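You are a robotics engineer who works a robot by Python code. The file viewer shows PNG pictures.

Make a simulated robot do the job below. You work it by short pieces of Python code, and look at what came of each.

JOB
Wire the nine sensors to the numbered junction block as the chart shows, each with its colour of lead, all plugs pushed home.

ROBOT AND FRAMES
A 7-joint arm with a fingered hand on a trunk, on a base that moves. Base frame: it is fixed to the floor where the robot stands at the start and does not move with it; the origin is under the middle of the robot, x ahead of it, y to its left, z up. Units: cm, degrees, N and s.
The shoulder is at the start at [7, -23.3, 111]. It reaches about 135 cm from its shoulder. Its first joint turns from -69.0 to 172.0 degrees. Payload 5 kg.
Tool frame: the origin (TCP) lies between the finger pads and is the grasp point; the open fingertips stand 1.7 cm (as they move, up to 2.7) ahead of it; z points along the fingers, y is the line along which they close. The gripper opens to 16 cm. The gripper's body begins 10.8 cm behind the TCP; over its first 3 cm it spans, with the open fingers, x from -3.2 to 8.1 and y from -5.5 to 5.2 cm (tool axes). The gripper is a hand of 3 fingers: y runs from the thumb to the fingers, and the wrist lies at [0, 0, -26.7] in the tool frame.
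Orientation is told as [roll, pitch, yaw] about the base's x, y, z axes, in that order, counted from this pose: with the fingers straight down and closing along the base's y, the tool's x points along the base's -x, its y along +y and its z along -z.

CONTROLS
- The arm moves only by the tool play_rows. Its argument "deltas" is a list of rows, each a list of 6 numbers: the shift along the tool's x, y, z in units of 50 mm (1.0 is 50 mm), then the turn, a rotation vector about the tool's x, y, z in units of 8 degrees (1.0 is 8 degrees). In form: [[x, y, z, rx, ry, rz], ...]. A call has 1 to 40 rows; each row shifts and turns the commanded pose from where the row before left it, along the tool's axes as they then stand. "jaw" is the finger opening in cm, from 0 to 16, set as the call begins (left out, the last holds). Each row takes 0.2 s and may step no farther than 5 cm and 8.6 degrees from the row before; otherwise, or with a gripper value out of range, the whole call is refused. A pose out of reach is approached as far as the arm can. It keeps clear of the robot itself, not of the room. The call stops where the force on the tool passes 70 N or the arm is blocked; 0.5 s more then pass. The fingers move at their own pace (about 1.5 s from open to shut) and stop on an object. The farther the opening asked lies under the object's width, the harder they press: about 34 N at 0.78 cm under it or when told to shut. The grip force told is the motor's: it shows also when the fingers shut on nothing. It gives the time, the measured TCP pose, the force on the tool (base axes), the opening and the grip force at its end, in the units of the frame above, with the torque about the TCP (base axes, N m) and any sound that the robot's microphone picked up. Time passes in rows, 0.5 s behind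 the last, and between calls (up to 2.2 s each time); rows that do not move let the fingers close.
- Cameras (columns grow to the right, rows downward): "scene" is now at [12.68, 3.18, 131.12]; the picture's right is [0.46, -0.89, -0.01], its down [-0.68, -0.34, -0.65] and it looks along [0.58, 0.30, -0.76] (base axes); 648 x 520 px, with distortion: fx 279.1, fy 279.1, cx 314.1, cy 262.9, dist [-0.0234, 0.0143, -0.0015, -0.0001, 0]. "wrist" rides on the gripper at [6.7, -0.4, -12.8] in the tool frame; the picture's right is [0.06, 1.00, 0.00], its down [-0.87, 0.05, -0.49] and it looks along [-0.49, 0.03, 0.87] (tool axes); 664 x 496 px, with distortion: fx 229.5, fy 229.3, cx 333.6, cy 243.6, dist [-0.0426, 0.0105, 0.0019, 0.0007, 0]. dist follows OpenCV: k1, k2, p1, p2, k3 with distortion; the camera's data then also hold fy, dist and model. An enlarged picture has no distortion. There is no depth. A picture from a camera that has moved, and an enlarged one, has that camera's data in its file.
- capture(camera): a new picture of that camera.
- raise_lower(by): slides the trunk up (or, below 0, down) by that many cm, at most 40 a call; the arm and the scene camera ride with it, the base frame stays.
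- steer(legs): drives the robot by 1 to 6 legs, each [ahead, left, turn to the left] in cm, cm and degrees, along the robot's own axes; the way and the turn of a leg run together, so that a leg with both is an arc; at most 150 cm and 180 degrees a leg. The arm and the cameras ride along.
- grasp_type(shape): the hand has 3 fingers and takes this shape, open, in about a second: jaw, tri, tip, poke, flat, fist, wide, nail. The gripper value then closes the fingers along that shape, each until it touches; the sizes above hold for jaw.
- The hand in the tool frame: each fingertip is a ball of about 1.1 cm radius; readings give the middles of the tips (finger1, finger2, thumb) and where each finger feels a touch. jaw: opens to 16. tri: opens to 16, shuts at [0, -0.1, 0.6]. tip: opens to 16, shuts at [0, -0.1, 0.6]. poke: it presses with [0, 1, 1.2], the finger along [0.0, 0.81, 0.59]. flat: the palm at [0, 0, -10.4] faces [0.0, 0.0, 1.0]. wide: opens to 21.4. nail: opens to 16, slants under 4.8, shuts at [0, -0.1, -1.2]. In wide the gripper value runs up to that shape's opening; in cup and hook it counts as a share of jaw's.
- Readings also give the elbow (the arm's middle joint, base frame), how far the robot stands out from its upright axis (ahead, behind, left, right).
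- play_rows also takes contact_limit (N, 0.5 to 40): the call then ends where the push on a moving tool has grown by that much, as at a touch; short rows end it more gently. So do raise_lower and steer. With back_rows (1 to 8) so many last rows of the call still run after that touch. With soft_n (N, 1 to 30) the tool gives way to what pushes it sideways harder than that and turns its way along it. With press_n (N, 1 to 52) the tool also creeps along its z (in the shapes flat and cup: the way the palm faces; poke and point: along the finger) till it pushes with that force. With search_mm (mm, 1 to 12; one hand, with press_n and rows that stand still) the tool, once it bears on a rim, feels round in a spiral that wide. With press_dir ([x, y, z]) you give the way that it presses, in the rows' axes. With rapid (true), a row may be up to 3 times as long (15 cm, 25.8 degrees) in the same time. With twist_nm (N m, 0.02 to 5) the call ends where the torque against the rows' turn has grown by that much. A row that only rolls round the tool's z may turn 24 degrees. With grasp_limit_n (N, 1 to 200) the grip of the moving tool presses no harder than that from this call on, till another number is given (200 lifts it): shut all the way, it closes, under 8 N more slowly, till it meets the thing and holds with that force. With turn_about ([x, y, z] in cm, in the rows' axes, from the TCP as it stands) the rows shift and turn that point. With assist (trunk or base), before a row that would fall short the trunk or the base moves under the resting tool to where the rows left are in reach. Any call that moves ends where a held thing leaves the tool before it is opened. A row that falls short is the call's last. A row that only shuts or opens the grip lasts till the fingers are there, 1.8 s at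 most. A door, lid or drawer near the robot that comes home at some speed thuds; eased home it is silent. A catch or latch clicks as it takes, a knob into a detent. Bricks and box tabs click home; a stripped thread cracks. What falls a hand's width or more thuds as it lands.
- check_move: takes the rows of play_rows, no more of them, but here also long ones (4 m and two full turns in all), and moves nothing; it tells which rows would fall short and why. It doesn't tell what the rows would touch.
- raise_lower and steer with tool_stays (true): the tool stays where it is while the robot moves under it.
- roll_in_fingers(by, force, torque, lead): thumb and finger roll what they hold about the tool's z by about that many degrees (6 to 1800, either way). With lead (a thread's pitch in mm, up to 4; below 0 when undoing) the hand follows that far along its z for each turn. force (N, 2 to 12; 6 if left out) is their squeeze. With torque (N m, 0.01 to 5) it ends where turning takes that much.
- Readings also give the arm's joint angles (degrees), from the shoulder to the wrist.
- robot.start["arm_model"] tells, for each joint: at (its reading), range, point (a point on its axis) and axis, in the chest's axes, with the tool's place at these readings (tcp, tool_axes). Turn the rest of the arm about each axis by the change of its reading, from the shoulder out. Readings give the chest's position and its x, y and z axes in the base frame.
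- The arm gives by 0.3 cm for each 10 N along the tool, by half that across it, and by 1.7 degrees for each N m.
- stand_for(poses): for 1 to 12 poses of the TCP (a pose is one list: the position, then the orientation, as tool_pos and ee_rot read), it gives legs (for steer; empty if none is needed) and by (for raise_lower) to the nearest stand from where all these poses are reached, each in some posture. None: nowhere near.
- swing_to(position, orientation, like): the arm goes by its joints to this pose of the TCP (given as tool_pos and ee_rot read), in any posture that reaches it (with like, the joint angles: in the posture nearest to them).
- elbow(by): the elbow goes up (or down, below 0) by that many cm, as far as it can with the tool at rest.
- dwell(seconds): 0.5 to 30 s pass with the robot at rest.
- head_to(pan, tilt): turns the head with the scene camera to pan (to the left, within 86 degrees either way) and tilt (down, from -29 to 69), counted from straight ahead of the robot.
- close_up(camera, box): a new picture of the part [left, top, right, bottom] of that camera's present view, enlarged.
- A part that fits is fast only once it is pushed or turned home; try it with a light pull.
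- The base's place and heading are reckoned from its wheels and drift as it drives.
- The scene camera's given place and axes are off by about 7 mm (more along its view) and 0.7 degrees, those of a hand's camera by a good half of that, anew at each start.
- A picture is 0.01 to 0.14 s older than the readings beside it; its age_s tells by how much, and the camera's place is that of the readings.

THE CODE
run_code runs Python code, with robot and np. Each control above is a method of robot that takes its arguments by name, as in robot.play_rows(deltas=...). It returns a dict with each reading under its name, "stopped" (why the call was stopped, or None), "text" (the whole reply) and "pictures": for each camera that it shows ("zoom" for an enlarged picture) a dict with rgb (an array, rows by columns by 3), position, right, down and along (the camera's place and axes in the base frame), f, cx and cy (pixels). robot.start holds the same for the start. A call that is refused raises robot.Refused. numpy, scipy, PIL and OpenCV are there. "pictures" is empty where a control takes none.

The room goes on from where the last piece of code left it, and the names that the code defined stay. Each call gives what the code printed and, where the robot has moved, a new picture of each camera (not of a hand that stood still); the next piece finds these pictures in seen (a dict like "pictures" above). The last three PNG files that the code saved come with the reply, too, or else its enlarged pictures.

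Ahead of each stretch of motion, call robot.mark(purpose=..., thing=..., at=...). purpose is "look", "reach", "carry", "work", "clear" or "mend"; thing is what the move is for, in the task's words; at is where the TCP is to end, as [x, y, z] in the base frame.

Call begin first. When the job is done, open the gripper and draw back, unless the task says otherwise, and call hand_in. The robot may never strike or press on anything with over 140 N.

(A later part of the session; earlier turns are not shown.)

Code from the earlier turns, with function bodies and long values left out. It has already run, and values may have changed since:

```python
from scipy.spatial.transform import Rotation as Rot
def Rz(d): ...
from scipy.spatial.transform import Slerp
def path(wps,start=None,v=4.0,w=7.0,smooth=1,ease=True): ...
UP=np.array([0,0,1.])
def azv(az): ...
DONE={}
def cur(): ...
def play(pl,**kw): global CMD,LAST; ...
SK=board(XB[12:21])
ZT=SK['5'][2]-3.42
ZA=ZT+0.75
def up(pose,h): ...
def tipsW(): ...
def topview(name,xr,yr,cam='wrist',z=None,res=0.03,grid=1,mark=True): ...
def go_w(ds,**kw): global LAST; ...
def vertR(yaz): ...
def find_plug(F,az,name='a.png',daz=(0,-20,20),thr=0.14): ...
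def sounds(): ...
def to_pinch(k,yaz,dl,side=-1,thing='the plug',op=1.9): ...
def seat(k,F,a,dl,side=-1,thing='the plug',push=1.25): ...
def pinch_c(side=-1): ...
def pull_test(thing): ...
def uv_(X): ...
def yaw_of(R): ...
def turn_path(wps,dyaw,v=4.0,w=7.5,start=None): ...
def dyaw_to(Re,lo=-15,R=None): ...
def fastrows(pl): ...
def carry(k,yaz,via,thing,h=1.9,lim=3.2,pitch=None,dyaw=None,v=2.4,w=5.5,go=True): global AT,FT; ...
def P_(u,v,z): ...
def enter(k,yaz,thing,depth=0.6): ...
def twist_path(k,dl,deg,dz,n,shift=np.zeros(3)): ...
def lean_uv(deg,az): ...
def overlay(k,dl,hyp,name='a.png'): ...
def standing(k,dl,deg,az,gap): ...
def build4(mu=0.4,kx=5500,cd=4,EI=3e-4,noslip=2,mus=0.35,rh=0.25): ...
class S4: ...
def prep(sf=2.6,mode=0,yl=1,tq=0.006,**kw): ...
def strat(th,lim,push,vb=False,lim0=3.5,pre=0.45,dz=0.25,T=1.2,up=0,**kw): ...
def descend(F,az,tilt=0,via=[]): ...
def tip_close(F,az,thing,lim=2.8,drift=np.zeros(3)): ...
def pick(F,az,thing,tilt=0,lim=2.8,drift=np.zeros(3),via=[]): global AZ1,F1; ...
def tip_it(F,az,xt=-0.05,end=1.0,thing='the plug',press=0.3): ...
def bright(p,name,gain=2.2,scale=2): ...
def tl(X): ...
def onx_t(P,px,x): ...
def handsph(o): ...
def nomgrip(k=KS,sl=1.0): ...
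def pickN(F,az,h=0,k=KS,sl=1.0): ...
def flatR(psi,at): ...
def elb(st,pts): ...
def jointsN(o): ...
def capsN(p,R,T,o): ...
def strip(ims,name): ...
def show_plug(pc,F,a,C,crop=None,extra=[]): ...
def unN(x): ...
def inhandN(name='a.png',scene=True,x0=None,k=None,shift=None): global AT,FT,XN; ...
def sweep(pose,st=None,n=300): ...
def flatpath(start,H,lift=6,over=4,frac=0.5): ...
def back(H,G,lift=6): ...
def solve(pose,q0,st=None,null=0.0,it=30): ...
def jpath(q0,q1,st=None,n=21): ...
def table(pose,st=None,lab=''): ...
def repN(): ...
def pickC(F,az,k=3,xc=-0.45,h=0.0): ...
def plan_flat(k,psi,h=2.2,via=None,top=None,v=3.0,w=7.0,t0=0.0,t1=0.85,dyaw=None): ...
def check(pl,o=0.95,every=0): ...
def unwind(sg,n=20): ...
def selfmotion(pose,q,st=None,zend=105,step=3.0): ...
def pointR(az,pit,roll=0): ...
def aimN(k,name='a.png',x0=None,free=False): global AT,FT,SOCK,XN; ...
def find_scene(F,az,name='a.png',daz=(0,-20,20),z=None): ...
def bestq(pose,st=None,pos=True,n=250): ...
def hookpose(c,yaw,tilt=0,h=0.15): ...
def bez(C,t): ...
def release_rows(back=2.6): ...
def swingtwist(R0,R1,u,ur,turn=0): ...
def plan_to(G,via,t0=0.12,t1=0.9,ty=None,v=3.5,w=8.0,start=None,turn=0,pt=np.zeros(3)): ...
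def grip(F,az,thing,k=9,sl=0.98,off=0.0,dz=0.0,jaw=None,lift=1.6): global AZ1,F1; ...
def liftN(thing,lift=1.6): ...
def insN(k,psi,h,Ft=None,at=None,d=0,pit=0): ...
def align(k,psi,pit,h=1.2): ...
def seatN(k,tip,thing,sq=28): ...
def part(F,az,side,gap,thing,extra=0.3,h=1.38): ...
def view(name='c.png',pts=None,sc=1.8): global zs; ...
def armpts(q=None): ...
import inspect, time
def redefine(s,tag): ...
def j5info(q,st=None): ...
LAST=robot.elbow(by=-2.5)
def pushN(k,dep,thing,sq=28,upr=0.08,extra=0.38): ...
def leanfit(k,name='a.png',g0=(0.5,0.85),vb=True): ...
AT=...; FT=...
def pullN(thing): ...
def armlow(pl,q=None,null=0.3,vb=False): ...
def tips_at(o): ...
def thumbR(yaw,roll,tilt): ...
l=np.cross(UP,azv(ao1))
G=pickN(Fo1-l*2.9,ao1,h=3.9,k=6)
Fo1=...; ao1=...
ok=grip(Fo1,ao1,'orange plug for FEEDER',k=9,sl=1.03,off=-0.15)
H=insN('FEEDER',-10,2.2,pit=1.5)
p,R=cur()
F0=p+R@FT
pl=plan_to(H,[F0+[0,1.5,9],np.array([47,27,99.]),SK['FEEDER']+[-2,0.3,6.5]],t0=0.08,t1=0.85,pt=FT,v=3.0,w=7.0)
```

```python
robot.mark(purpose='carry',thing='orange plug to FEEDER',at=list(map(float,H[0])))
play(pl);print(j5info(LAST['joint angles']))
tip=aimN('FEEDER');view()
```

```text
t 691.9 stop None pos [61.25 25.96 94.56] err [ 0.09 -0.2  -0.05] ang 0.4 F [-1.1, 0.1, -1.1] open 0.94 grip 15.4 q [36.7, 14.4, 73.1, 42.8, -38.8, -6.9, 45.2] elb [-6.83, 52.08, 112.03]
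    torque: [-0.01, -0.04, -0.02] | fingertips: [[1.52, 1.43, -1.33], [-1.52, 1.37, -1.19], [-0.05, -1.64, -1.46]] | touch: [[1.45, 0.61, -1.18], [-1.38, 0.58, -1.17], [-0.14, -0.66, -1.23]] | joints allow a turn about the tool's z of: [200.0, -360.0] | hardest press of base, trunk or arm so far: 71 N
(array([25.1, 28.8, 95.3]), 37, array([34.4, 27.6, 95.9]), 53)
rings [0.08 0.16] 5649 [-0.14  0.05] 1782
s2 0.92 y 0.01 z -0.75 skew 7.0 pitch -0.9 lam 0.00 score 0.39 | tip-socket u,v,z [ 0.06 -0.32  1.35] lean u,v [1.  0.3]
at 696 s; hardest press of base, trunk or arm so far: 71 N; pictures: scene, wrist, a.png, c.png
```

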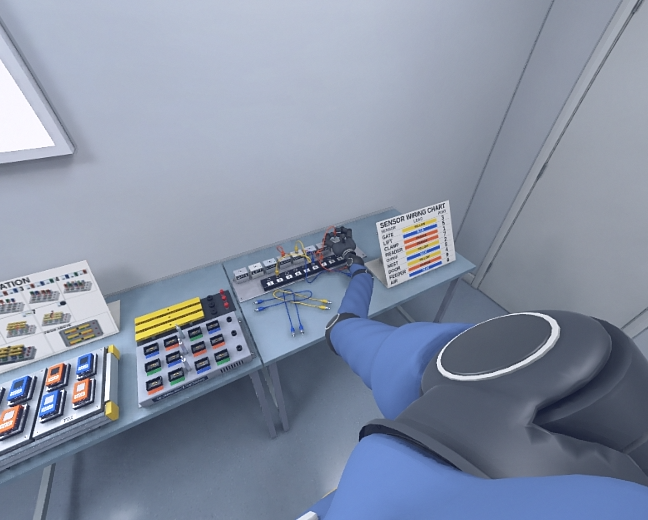

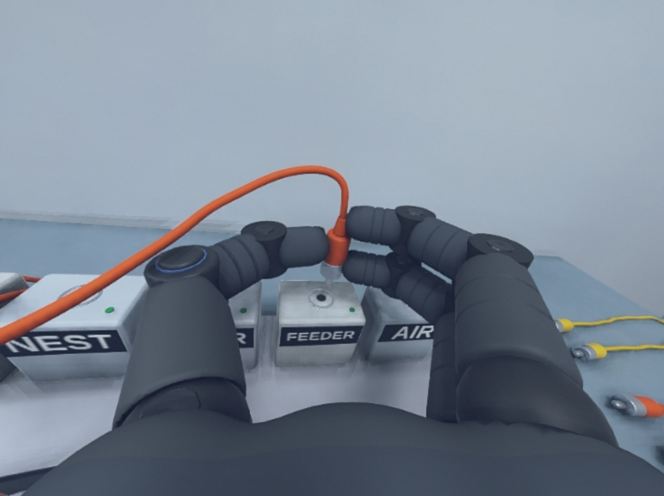

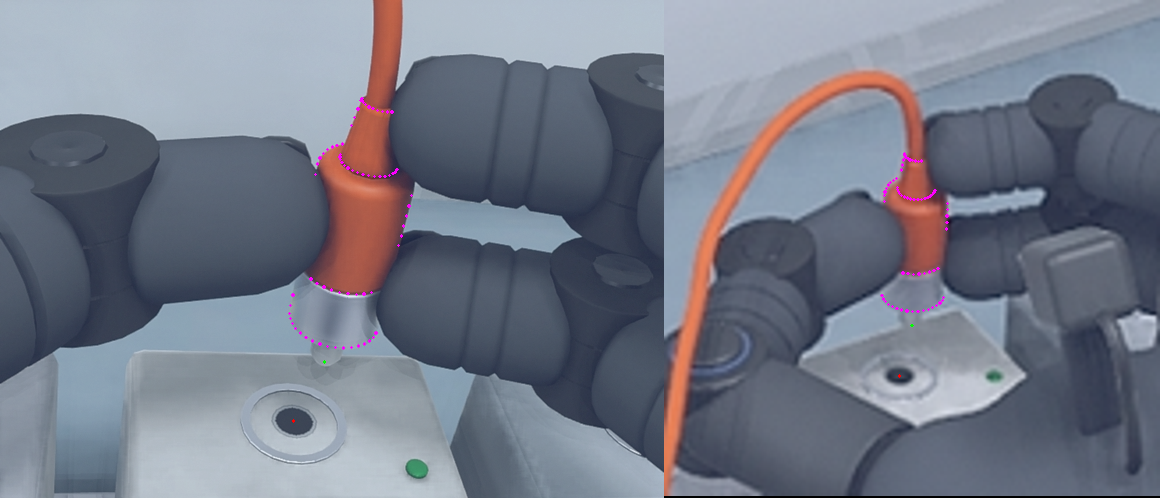

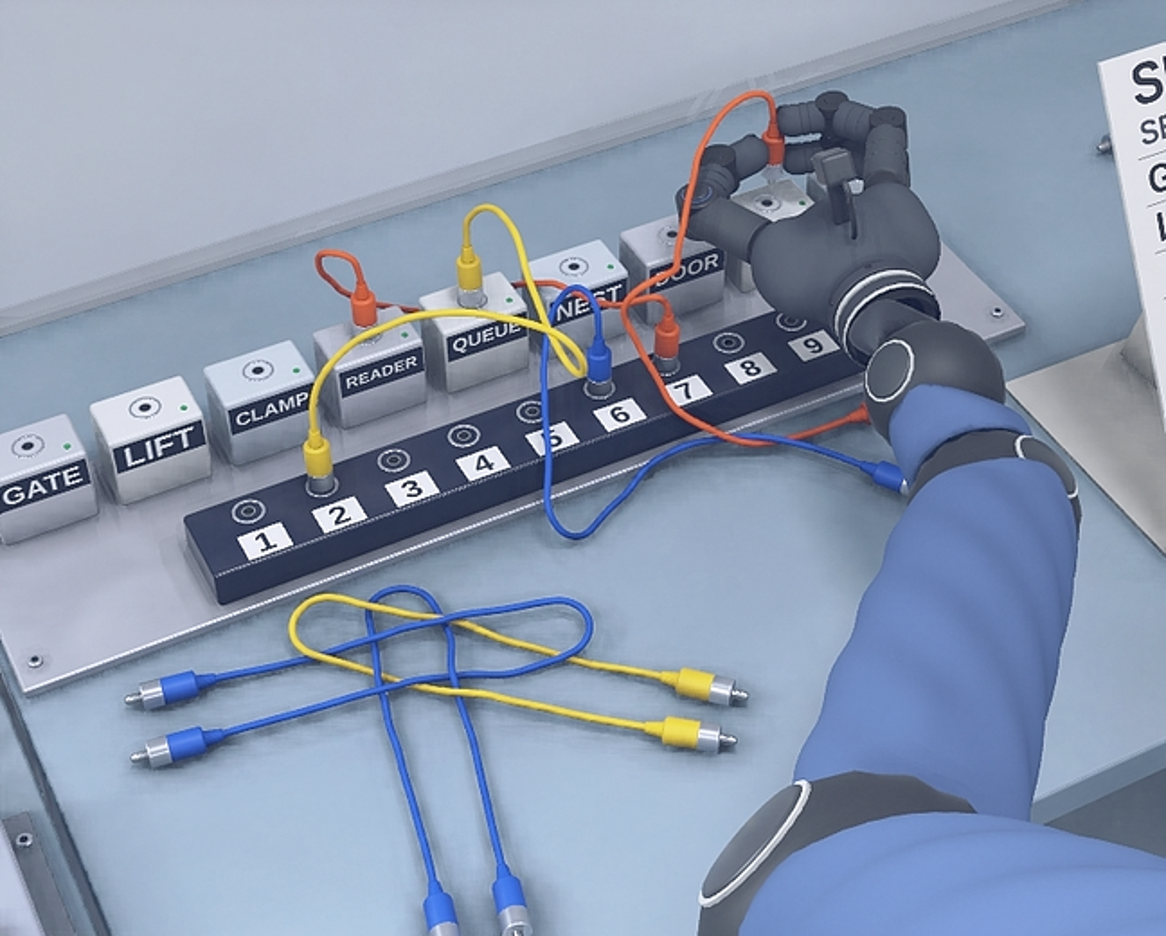

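```python
def seatN(k,tip,thing,sq=28):
    p,R=cur();a=R@AT;z0=p[2];lat=-tip*[1,1,0];up_=a*[1,1,0]*2.0
    robot.mark(purpose='work',thing=thing,at=list(map(float,p-tip-UP*0.87)))
    d=max(tip[2]-0.15,0);rows=([lat-UP*d*0.55,-UP*d*0.45] if d>0.5 else [lat-UP*d])+[-UP*0.2,-UP*0.2,-UP*0.17+up_*0.2,-UP*0.13+up_*0.2,0*UP,0*UP]
    go_w(rows,contact_limit=8);f=LAST.get('mean force',LAST['ft_force']);dep=z0-cur()[0][2]-tip[2];print('started: depth %.2f'%dep,f,LAST['stopped'],LAST.get('touch'),sounds())
    x,xn,c=leanfit(k,g0=(0.55,))
    if x[2]>0.68 or np.hypot(x[0],x[1])>5.5 or np.hypot(f[0],f[1])>5: return False
    return pushN(k,0.95-x[2],thing,sq=sq,extra=0.42)
ok=seatN('FEEDER',tip,'orange plug into FEEDER');print(ok)
```

```text
started: depth 0.33 [-0.08, 0.97, 4.72] None [[1.47, 0.65, -1.25], [-1.45, 0.58, -1.25], [-0.18, -0.63, -1.19]] ['hardest press of base, trunk or arm so far: 71 N']
score 0.256 lean away 11.4 left 8.8 gap 0.32 dl 0.02
score 0.256 lean away 12.2 left 8.8 gap 0.30 dl 0.01
score 0.237 lean away 1.1 left 9.5 gap 0.65 dl 0.01
ring [ 0.1  -0.49  0.  ] 2036 in hand [ 1.1   0.32 -0.17 -1.14  9.39  0.  ]
False
at 701 s; hardest press of base, trunk or arm so far: 71 N; pictures: scene, wrist, a.png
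```

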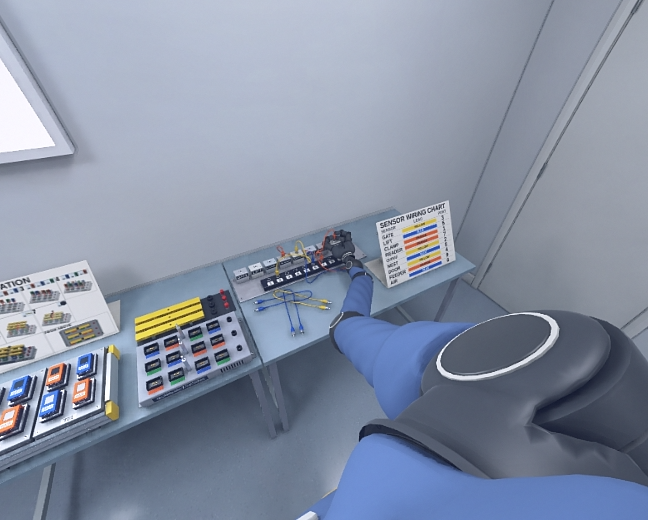

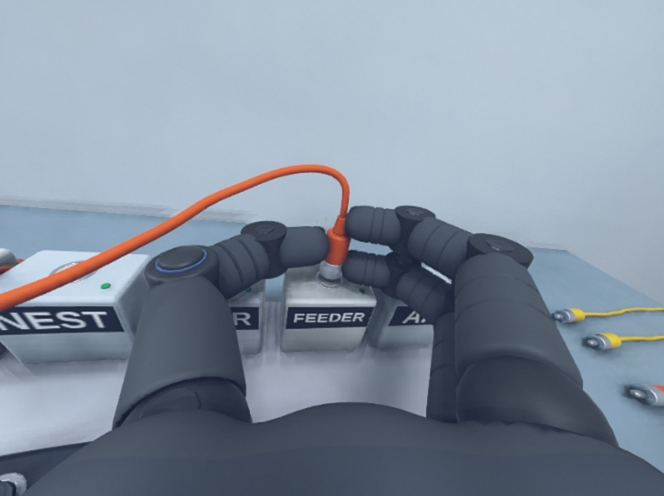

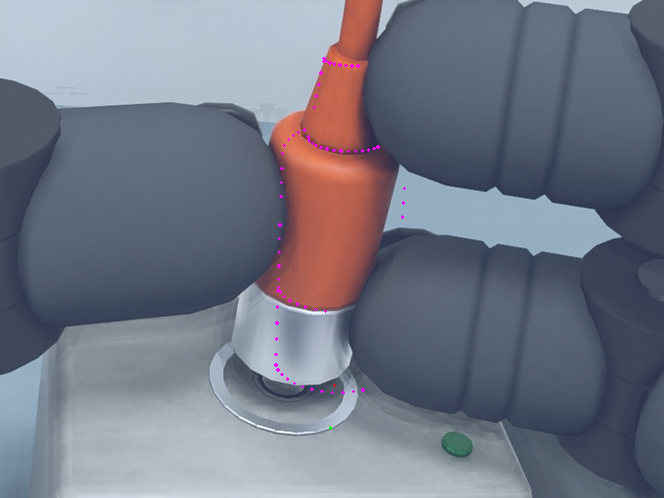

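```python
redefine(inspect.getsource(leanfit).replace("findring(pc,SK[k],0.5)","findring(pc,SOCK if np.linalg.norm(SOCK-SK[k])<0.8 else SK[k],0.2)"),'leanfit')
x,xn,c=leanfit('FEEDER',g0=(0.55,))
ok=pushN('FEEDER',0.38,'orange plug into FEEDER',extra=0.42);print(ok,DONE)
```

```text
score 0.419 lean away 3.2 left 0.4 gap 0.54 dl 0.00
score 0.419 lean away 3.2 left 0.3 gap 0.55 dl 0.00
score 0.419 lean away 3.4 left 0.3 gap 0.54 dl 0.00
ring [ 0.1   0.18 -0.  ] 2019 in hand [ 1.11  0.11 -0.64  7.2   1.34  0.  ]
pushed: depth 1.09 [-1.22, 2.87, 10.65] None ['heard: snap', 'hardest press of base, trunk or arm so far: 71 N'] [[1.44, 0.65, -1.08], [-1.68, 0.65, -1.01], [-0.06, -0.67, -1.26]]
pull [0.14, 0.22, -7.23] rose 0.01 None ['hardest press of base, trunk or arm so far: 71 N']
True {'READER': 'o', '7': 'o', 'QUEUE': 'y', '2': 'y', '6': 'b', 'FEEDER': 'o'}
at 705 s; hardest press of base, trunk or arm so far: 71 N; pictures: scene, wrist, a.png, b.png
```

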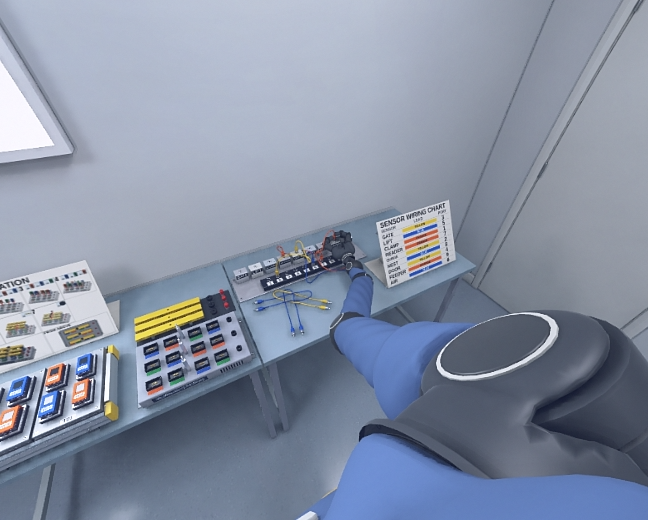

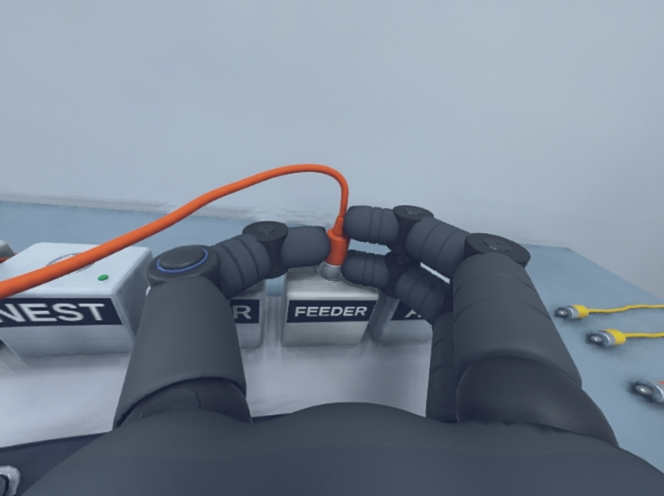

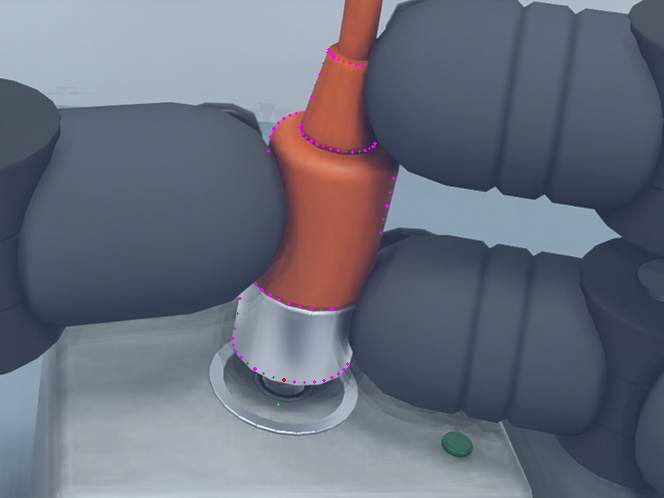

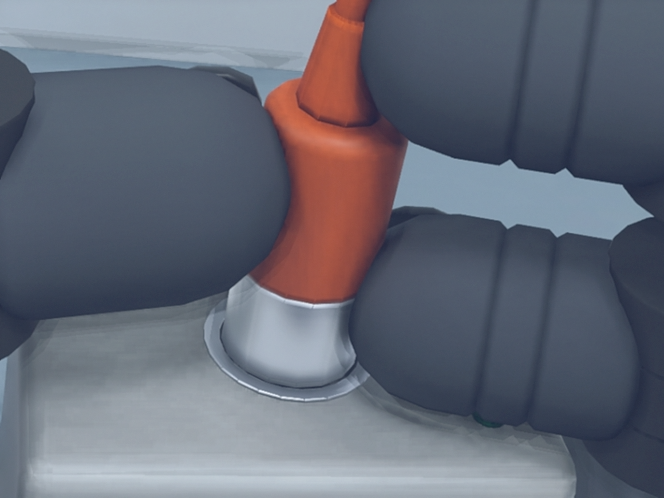

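```python
redefine(inspect.getsource(pullN).replace("0.33+max(f0,0)*0.042","0.27+max(f0,0)*0.036"),'pullN')
def rel_rows(back=3.0):
    p,R=cur();zb=R[:,2]*[1,1,0];return [(p,R),(p-UP*0.2,R),(p-zb*0.2,R),(p+UP*0.4-zb*1.3,R),(p+UP*1.0-zb*back,R)],zb
rl,zb=rel_rows()
COL='b'
try: Fb2,ab2,pz=find_scene([34.5,27,ZA],228,'a.png',daz=(0,-15))
except Exception as e: print(e)
G=pickN(np.array([34.5,27,ZA]),228,h=7,k=6);print(bestq(G))
pl=plan_to(G,[rl[-1][0]-zb*10+UP*1.5,np.array([40,27,101.]),G[0]+UP*5],t0=0.2,t1=0.95,start=rl[-1],v=3.5,w=7.5)
armlow(rl+pl[1:]);check(rl+pl[1:],o=2.5,every=4)
```

```text
plug [36.83 25.52 84.75] az -106.3 score 0.04 uv [-23.4 -18.6]
(10, 15, 180, array([  26.,   20.,   35.,   72.,   -1., -104.,   17.]), array([-12.,  46., 108.]))
j5 low 92.9 margin 8(j6) chart 12.2 err 0.0 q [  30.   18.   46.   69.  -39. -106.   46.] elbow [-10.  48. 110.]
22 rows {'table': 3.94, 'wall': 16.44, 'sens': 0.0, 'block': 1.18, 'chart': 4.13, 'plugs': 0.74} | every row is in reach
0 [61.2 26.1 92.3] [ 36.  17.  73.  37. -39.  -3.  44.] e0.0 elb [ -6.  50. 112.] ([54.6, 14.5, 12.8, 12.8], 26.9)
4 [58.2 26.3 93.3] [ 34.  12.  74.  47. -40.  -7.  47.] e0.0 elb [ -9.  53. 110.] ([57.5, 16.2, 12.7, 12.6], 29.9)
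8 [47.3 26.9 96.1] [ 28.   2.  75.  74. -43. -21.  57.] e0.0 elb [-16.  61. 105.] ([66.1, 24.1, 17.9, 12.3], 40.5)
12 [41.9 27.3 98. ] [ 22.   3.  62.  91. -33. -53.  56.] e0.0 elb [-20.  59. 103.] ([66.6, 29.8, 24.0, 13.1], 44.3)
16 [38.3 28.  97.4] [ 23.  10.  54.  90. -37. -82.  56.] e0.0 elb [-17.  53. 104.] ([61.3, 28.6, 24.0, 14.1], 44.4)
20 [36.3 28.7 93.9] [  29.   16.   49.   77.  -40. -103.   49.] e0.0 elb [-11.  50. 108.] ([56.5, 22.0, 18.8, 13.5], 41.9)
22 [36.  28.8 90.8] [  30.   18.   46.   69.  -39. -106.   46.] e0.0 elb [-10.  48. 110.] ([54.9, 18.9, 16.0, 13.3], 40.8)
at 705 s; hardest press of base, trunk or arm so far: 71 N; pictures: scene, wrist, a.png
```

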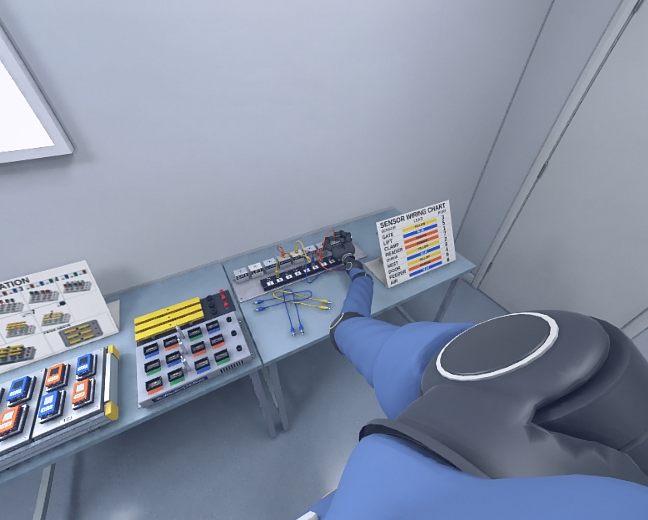

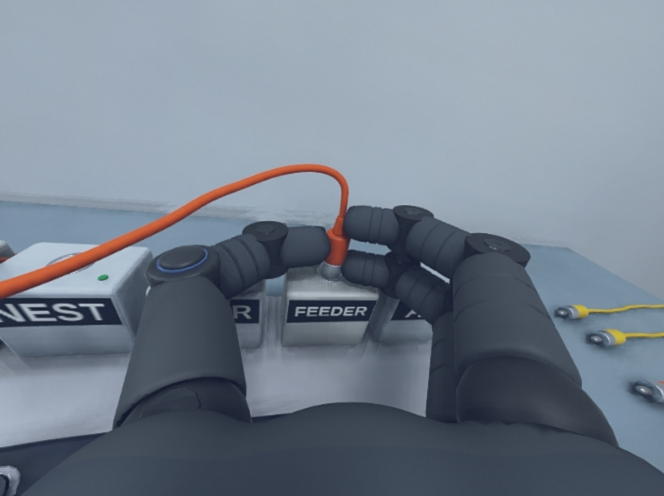

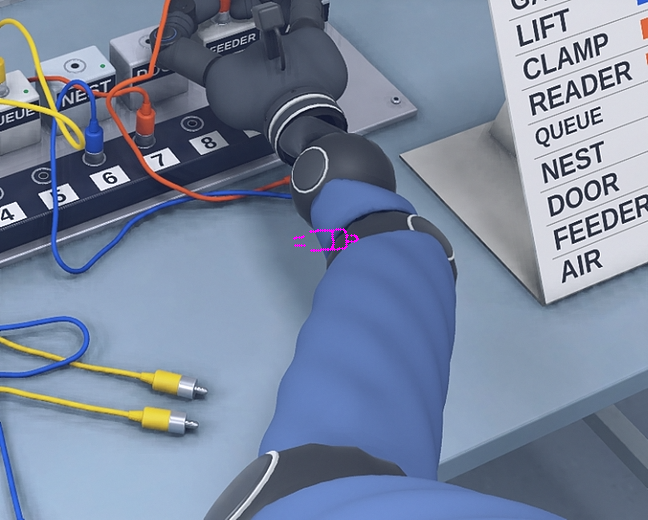

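```python
G=pickN(np.array([39.5,24.5,ZA]),252,h=8,k=5);print(bestq(G))
pl=plan_to(G,[rl[-1][0]-zb*10+UP*1.5,np.array([42,27,100.]),G[0]+UP*4],t0=0.22,t1=1.0,start=rl[-1],v=3.2,w=7.5)
armlow(rl+pl[1:]);ok,pc=check(rl+pl[1:],o=2.5)
if ok and pc['chart']>2.5:
    robot.mark(purpose='clear',thing='orange plug in FEEDER',at=list(map(float,rl[-1][0])))
    play(rl,jaw=2.5,grasp_limit_n=200,contact_limit=12)
    if not LAST['stopped']:
        robot.mark(purpose='reach',thing='blue plug for AIR',at=list(map(float,G[0])))
        play(pl);topview('b.png',(26,54),(14,44),z=ZA,res=0.035,grid=2);view()
```

```text
(13, 13, 182, array([  31.,   23.,   37.,   64.,  -12., -102.,    2.]), array([ -8.,  45., 112.]))
j5 low 92.9 margin 13(j6) chart 10.9 err 0.0 q [  35.   23.   44.   58.  -47. -102.   31.] elbow [ -6.  44. 114.]
24 rows {'table': 3.94, 'wall': 16.44, 'sens': 0.0, 'block': 1.18, 'chart': 4.19, 'plugs': 0.74} | every row is in reach
t 707.4 stop None pos [58.04 26.56 93.49] err [-0.15  0.28  0.23] ang 0.1 F [-0.6, -0.5, -0.4] open 2.46 grip 0.1 q [34.6, 11.2, 74.9, 48.6, -40.6, -8.9, 46.6] elb [-8.84, 54.48, 110.31]
    torque: [0.01, -0.02, 0.01] | fingertips: [[1.41, 2.39, -1.19], [-1.56, 2.33, -1.15], [-0.09, -2.53, -1.45]] | joints allow a turn about the tool's z of: [200.0, -360.0] | hardest press of base, trunk or arm so far: 71 N
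t 712.1 stop None pos [40.2  27.05 92.11] err [0.02 0.28 0.28] ang 0.2 F [-0.3, 0.4, -0.1] open 2.46 grip 0.0 q [33.7, 22.4, 43.5, 61.4, -41.3, -103.1, 26.2] elb [-6.96, 45.28, 113.49]
    torque: [-0.02, -0.01, 0.03] | fingertips: [[1.41, 2.39, -1.19], [-1.56, 2.33, -1.15], [-0.04, -2.49, -1.34]] | joints allow a turn about the tool's z of: [250.0, -230.0] | hardest press of base, trunk or arm so far: 71 N
at 712 s; hardest press of base, trunk or arm so far: 71 N; pictures: scene, wrist, b.png, c.png
```

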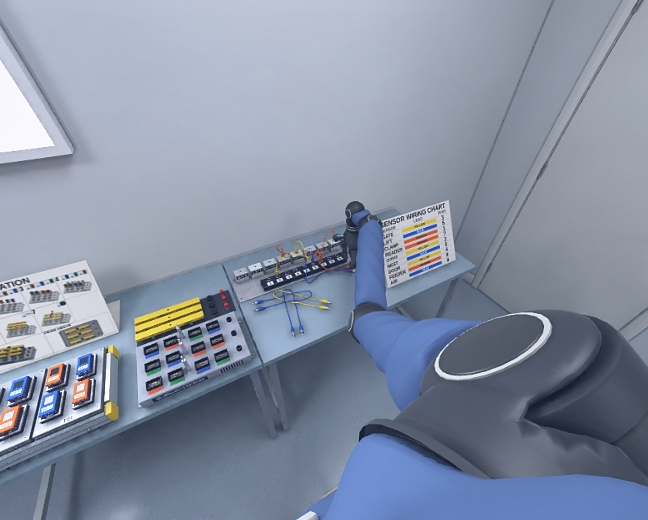

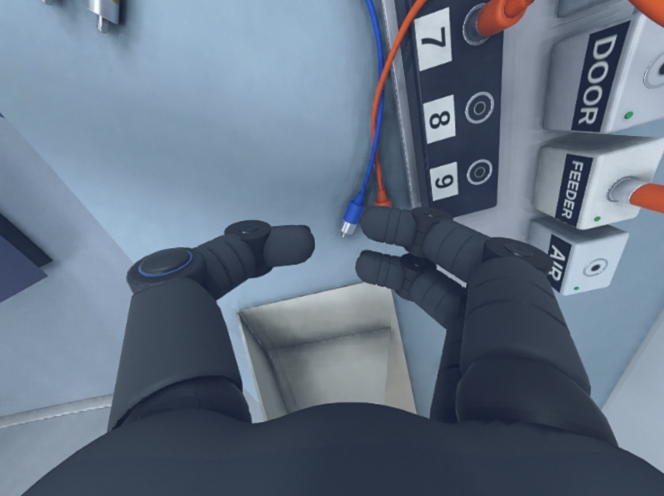

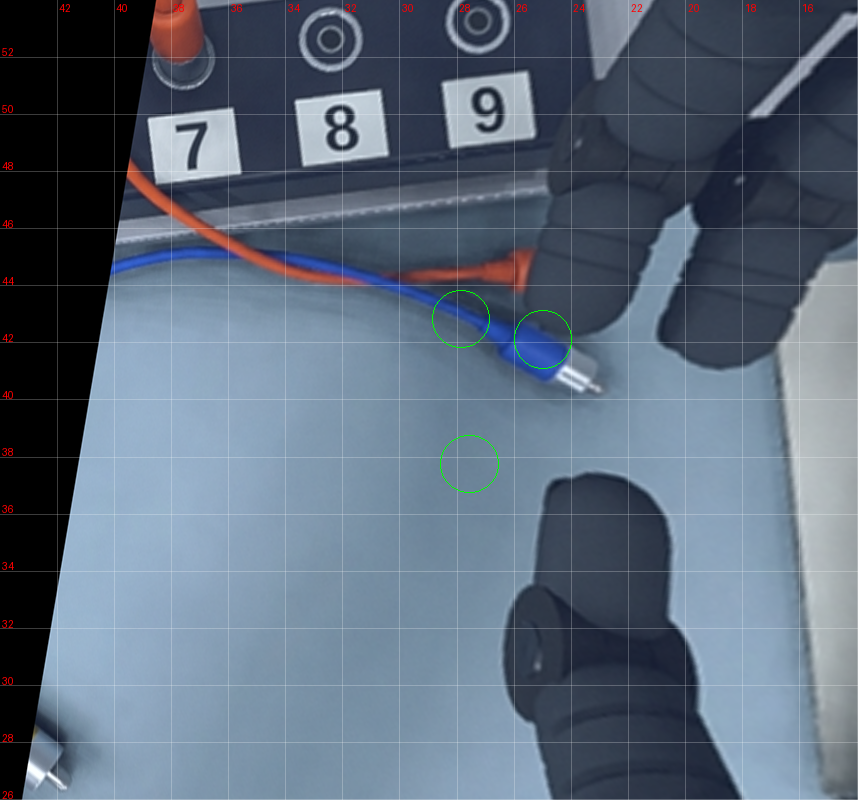

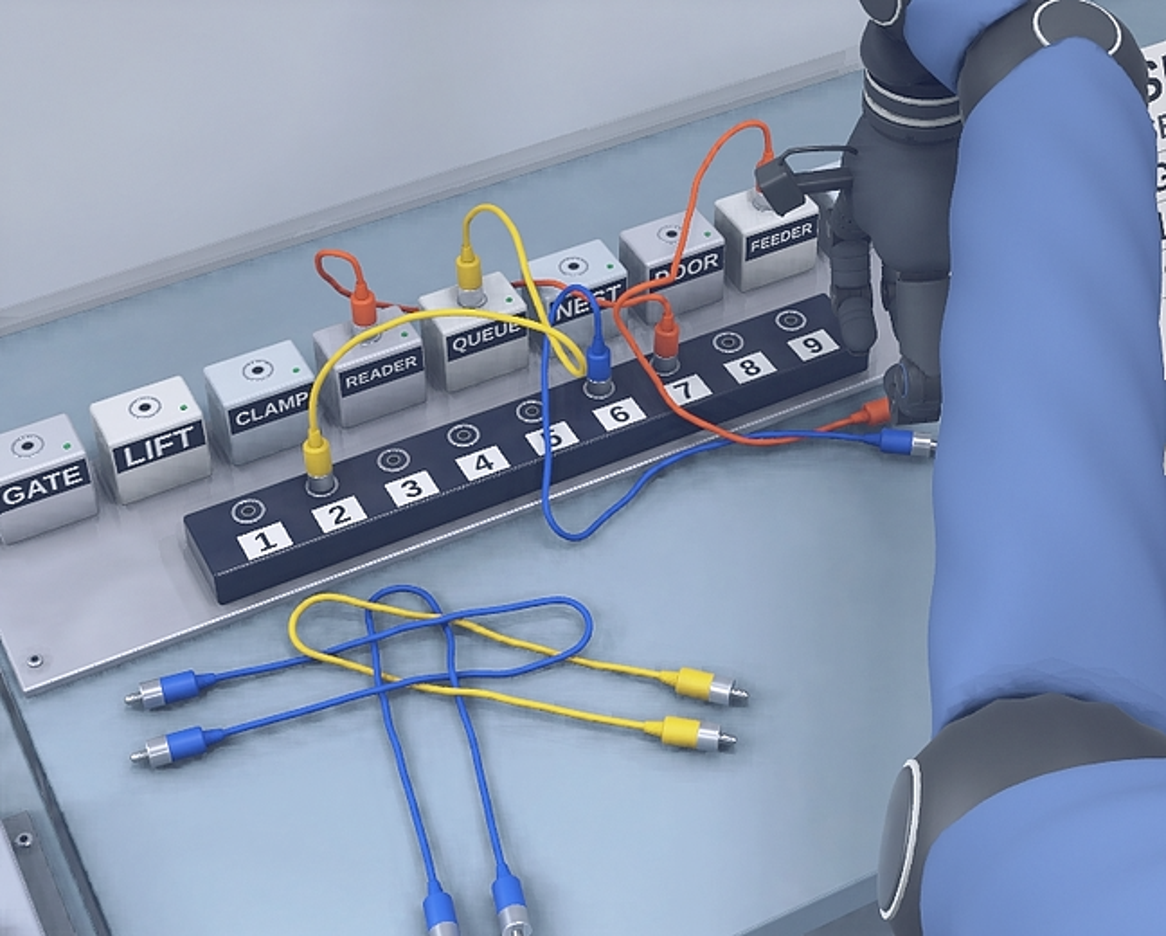

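```python
COL='b';Fb2,ab2=find_plug([40.8,23.7,ZA],238,'a.png',daz=(0,-10,10),thr=0.1)
a=azv(ab2);l=np.cross(UP,a);R1=vertR(ab2+90+3);T8=np.array([[1.49,5.11,0.67],[-1.5,4.98,0.63],[0.04,-5.27,0.54]])
t1=Fb2-a*0.8+l*1.85;t1[2]=ZT+1.38;G=(t1-R1@T8[0],R1);print(t1,G[0])
pl=path([up(G,2.4),G],v=1.1,w=4)
Hk=np.array([44.8,33.5,ZT]);sw=[]
for t in (0.08,0.22,0.38,0.54,0.7,0.86,1.0):
    Q_=Rz(-33*t);sw.append((Hk+Q_@(G[0]-Hk),Rz(-26*t)@R1));f1=Hk+Q_@(t1-Hk);sw[-1]=(f1-sw[-1][1]@T8[0],sw[-1][1])
print(len(pl),sw[-1][0],yaw_of(sw[-1][1]));armlow(pl+sw);check(pl+sw,o=8)
```

```text
plug [40.81 23.62 84.75] az -118.7 score 0.27 u -19.6
[42.82 23.43 85.38] [37.57 24.31 86.05]
9 [33.32 29.22 86.05] -51.682053606321304
j5 low 99.0 margin 13(j6) chart 8.7 err 0.0 q [  24.   17.   42.   71.  -23. -101.   49.] elbow [-14.  48. 107.]
15 rows {'table': 1.84, 'wall': 27.58, 'sens': 10.12, 'block': 2.05, 'chart': 4.47, 'plugs': 9.63} | every row is in reach
at 712 s; hardest press of base, trunk or arm so far: 71 N; pictures: scene, wrist, a.png
```

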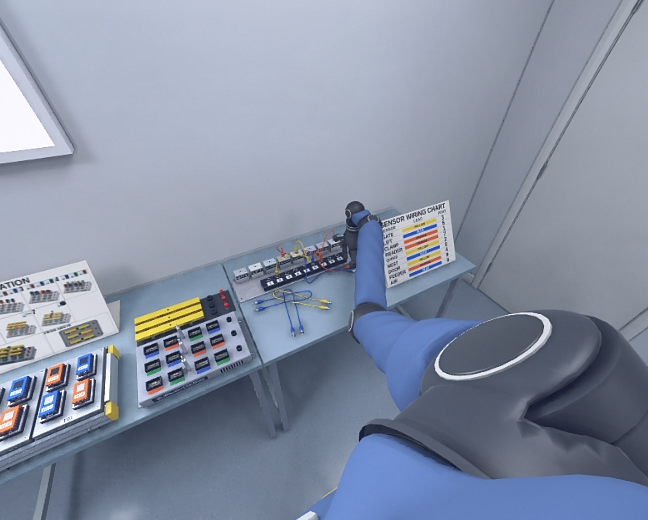

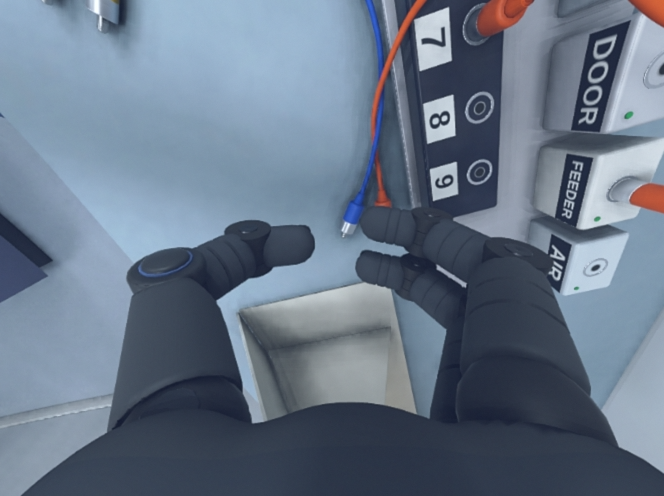

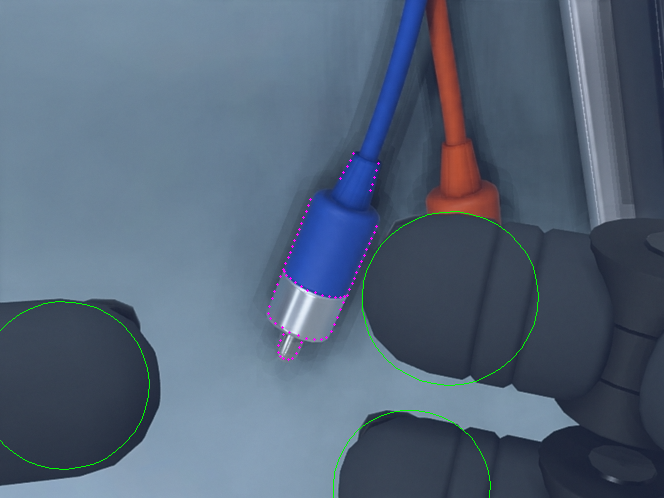

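```python
robot.mark(purpose='work',thing='move the blue plug clear of the orange one',at=list(map(float,sw[-1][0])))
play(pl+sw,jaw=8,contact_limit=8)
Q_=Rz(-33);Fg=Hk+Q_@(Fb2-Hk);Fg[2]=ZA
Fb2,ab2=find_plug(Fg,ab2-30,'a.png',daz=(0,-15,15),thr=0.1);F1,AZ1=Fb2,ab2;repN();topview('b.png',(28,50),(18,42),z=ZA,res=0.035,grid=2)
```

```text
t 718.2 stop None pos [33.2  29.14 86.06] err [-0.12 -0.08  0.01] ang 0.2 F [-0.3, -0.2, 0.5] open 7.98 grip 0.2 q [23.8, 16.7, 42.2, 72.7, -22.3, -101.8, 48.7] elb [-14.91, 48.11, 107.02]
    torque: [0.02, -0.01, -0.03] | fingertips: [[1.53, 5.1, 0.5], [-1.47, 5.08, 0.6], [0.03, -5.23, 0.5]] | joints allow a turn about the tool's z of: [200.0, -270.0] | hardest press of base, trunk or arm so far: 71 N
plug [36.22 27.34 84.75] az -155.1 score 0.22 u -23.7
lateral [ 1.7   2.38 -7.99] s [ 0.71 -2.22 -3.18] h [1.55 1.46 1.56] skew 13.6
at 718 s; hardest press of base, trunk or arm so far: 71 N; pictures: scene, wrist, a.png, b.png
```

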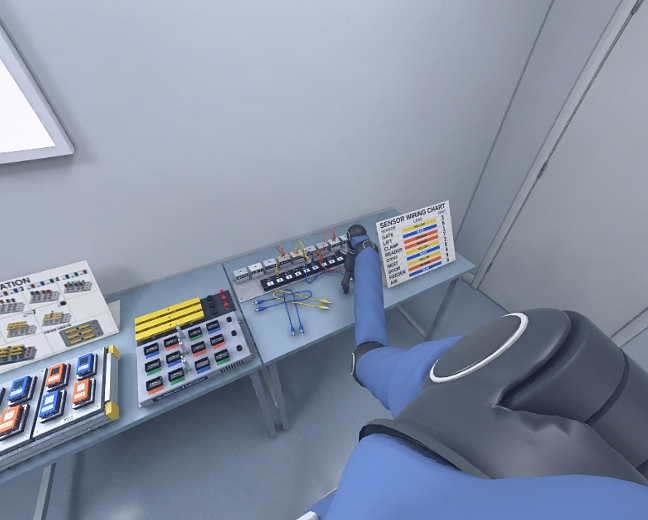

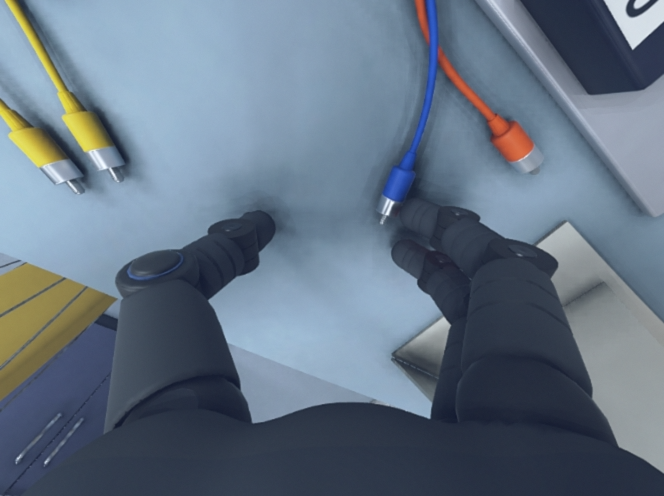

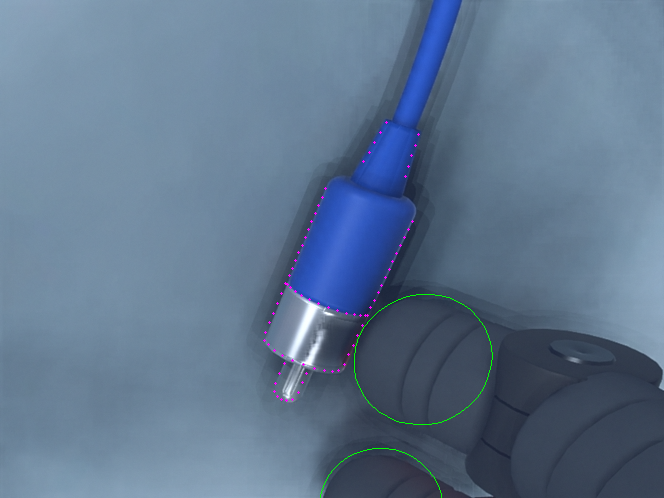

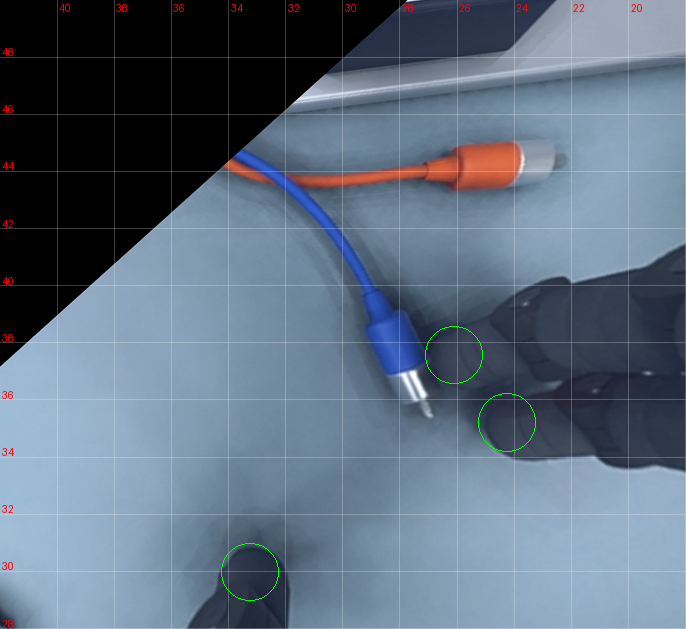

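```python
G=pickN(Fb2,ab2+3,h=2.2,k=8);p,R=cur();l=np.cross(UP,azv(ab2));d=G[0]-p;dl=l*(d@l);da=d-dl
sl_=Slerp([0,1],Rot.from_matrix([R,G[1]]));pl=[(p,R)]
for i,(u_,w_) in enumerate(zip((0.15,0.35,0.55,0.72,0.86,0.95,1,1,1),(0.03,0.12,0.26,0.42,0.6,0.76,0.9,1,1))): pl.append((p+dl*u_+da*w_,sl_(w_).as_matrix()))
robot.mark(purpose='reach',thing='blue plug for AIR',at=list(map(float,G[0])))
play(pl,jaw=2.3)
Fb2,ab2=find_plug(Fb2,ab2,'a.png',daz=(0,15,30),thr=0.1);F1,AZ1=Fb2,ab2;repN();topview('b.png',(28,50),(18,42),z=ZA,res=0.035,grid=2)
```

```text
t 720.1 stop None pos [38.31 28.28 85.96] err [ 0.13 -0.21 -0.07] ang 0.2 F [0.0, 0.3, 0.1] open 2.22 grip 0.1 q [27.9, 20.8, 37.9, 63.6, -19.5, -97.7, 50.8] elb [-11.2, 45.73, 110.2]
    torque: [0.02, 0.01, 0.01] | fingertips: [[1.46, 2.09, -1.14], [-1.55, 2.13, -1.18], [-0.03, -2.28, -1.34]] | joints allow a turn about the tool's z of: [220.0, -290.0] | hardest press of base, trunk or arm so far: 71 N
plug [36.98 25.98 84.75] az -123.1 score 0.03 u -23.1
Traceback (most recent call last):
  File "code368", line 6, in <module>
    Fb2,ab2=find_plug(Fb2,ab2,'a.png',daz=(0,15,30),thr=0.1);F1,AZ1=Fb2,ab2;repN();topview('b.png',(28,50),(18,42),z=ZA,res=0.035,grid=2)
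            ~~~~~~~~~^^^^^^^^^^^^^^^^^^^^^^^^^^^^^^^^^^^^^^^
  File "code140", line 12, in find_plug
    if sc<thr: raise RuntimeError('plug not found')
               ^^^^^^^^^^^^^^^^^^^^^^^^^^^^^^^^^^^^
RuntimeError: plug not found
at 720 s; hardest press of base, trunk or arm so far: 71 N; pictures: scene, wrist, a.png
```

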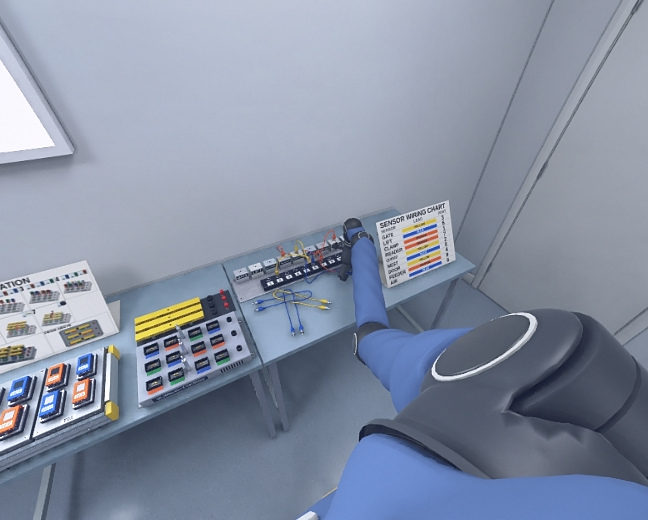

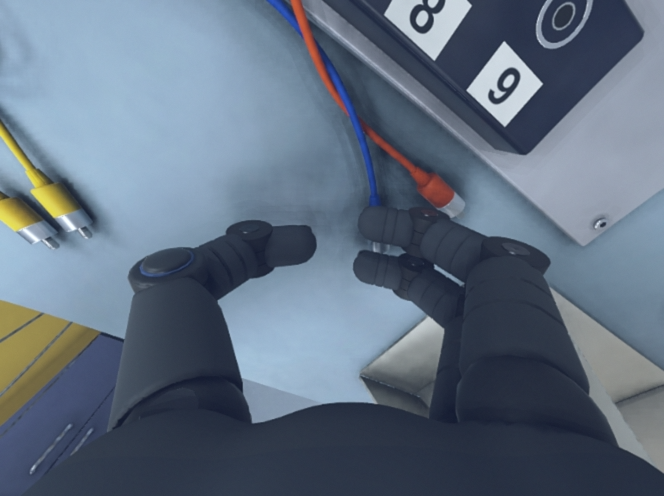

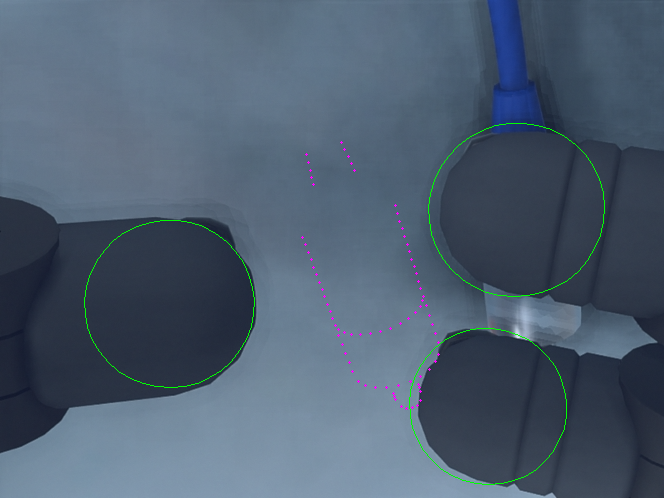

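```python
topview('b.png',(32,50),(18,38),z=ZA,res=0.025,grid=1);view(pts=[P_(-10,-5,ZT),P_(-30,-28,ZT)],sc=1.4)
COL='o';Fo2,ao2=find_plug([44.4,22.8,ZA],274,'a.png',daz=(0,),thr=0.05)
print(tipsW())
```

```text
plug [44.36 23.02 84.75] az -88.6 score 0.20 u -16.2
[[40.72 27.45 87.12]
 [38.31 25.65 87.16]
 [36.94 30.11 87.3 ]]
at 720 s; hardest press of base, trunk or arm so far: 71 N; pictures: b.png, c.png, a.png
```

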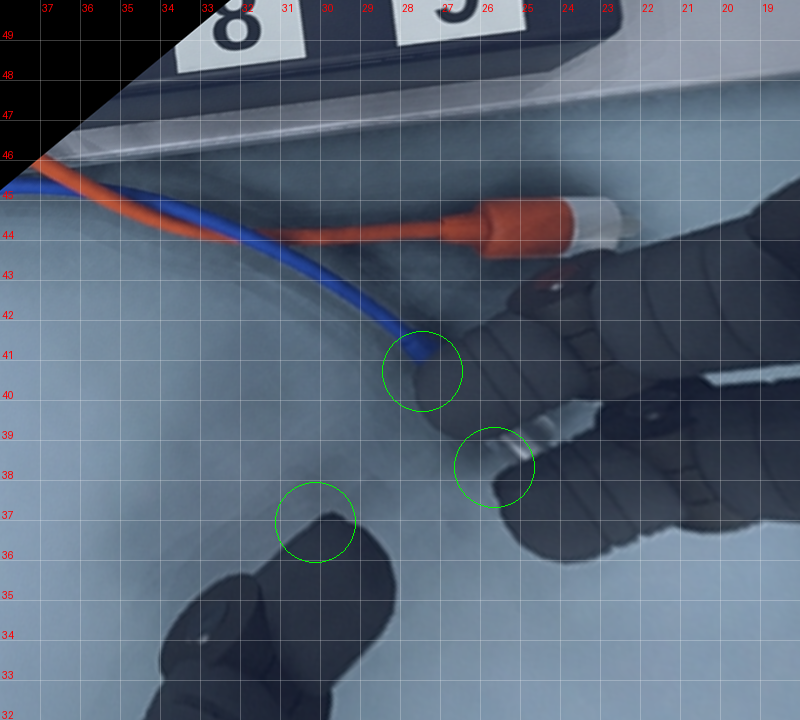

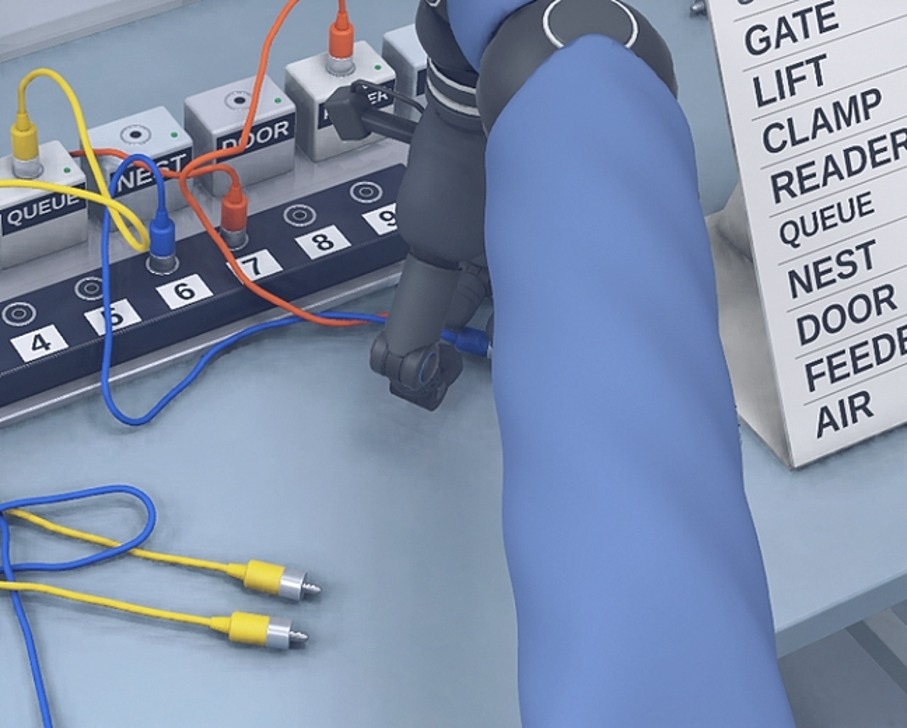

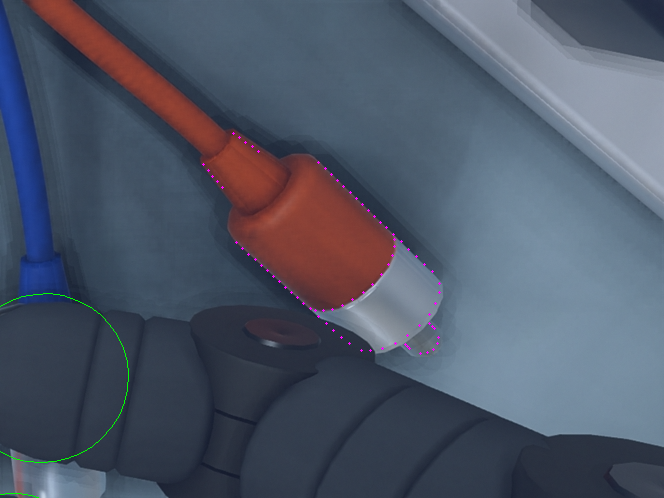

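```python
T23=np.array([[1.46,2.09,-1.14],[-1.55,2.13,-1.18],[-0.03,-2.28,-1.34]])
def plug_at(angd): return Hk+azv(angd)*10.5+UP*(ZA-ZT),np.interp(angd,[205,215.7,235.3,248],[193,205,226.5,241.3])
def rel_pose(F,az,s1,lat1,k,h):
    a=azv(az);l=np.cross(UP,a);R=vertR(az+90+k);t=F-a*s1+l*lat1;t[2]=ZT+h;return t-R@T23[0],R
def clr_plug(pose,F,az,o=2.3):
    S=handsph(o);P=S[:,:3]@pose[1].T+pose[0];a=azv(az)
    return min((np.linalg.norm(P-(F-a*s),axis=1)-S[:,3]-r).min() for s,r in ((-0.7,0.25),(0.5,0.8),(1.2,0.75),(1.9,0.75),(2.5,0.8),(3.6,0.4)))
F,az=plug_at(235.3);g0=rel_pose(F,az,0.25,1.95,-5,1.3);pl=path([up(g0,1.9),g0],v=0.9,w=4)
for t in np.linspace(0,1,11)[1:]:
    u=min(t/0.7,1);w=np.clip((t-0.4)/0.6,0,1);F,az=plug_at(235.3-25.5*u)
    pl.append(rel_pose(F,az,0.25+3.75*w,np.interp(w,[0,0.7,1],[1.62,1.62,1.25]),-5+13*min(1,u),1.3))
print([round(clr_plug(x,Fo2,ao2),1) for x in pl]);print([round(clr_plug(x,*plug_at(235.3)),1) for x in pl[:9]]);armlow(pl);check(pl,o=2.3)
```

```text
[np.float64(1.7), np.float64(1.7), np.float64(1.8), np.float64(1.8), np.float64(1.9), np.float64(2.0), np.float64(1.7), np.float64(1.3), np.float64(1.1), np.float64(1.6), np.float64(2.1), np.float64(2.6), np.float64(3.2), np.float64(3.2), np.float64(3.2), np.float64(3.1), np.float64(2.5), np.float64(2.0), np.float64(1.5)]
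[np.float64(0.8), np.float64(0.7), np.float64(0.8), np.float64(1.0), np.float64(1.2), np.float64(1.3), np.float64(1.0), np.float64(0.6), np.float64(0.5)]
j5 low 99.0 margin 18(j6) chart 8.7 err 0.0 q [ 27.  20.  37.  63. -16. -96.  58.] elbow [-11.  46. 109.]
18 rows {'table': 0.35, 'wall': 31.45, 'sens': 13.55, 'block': 3.64, 'chart': 4.09, 'plugs': 7.95} | every row is in reach
at 720 s; hardest press of base, trunk or arm so far: 71 N; pictures: scene, wrist
```

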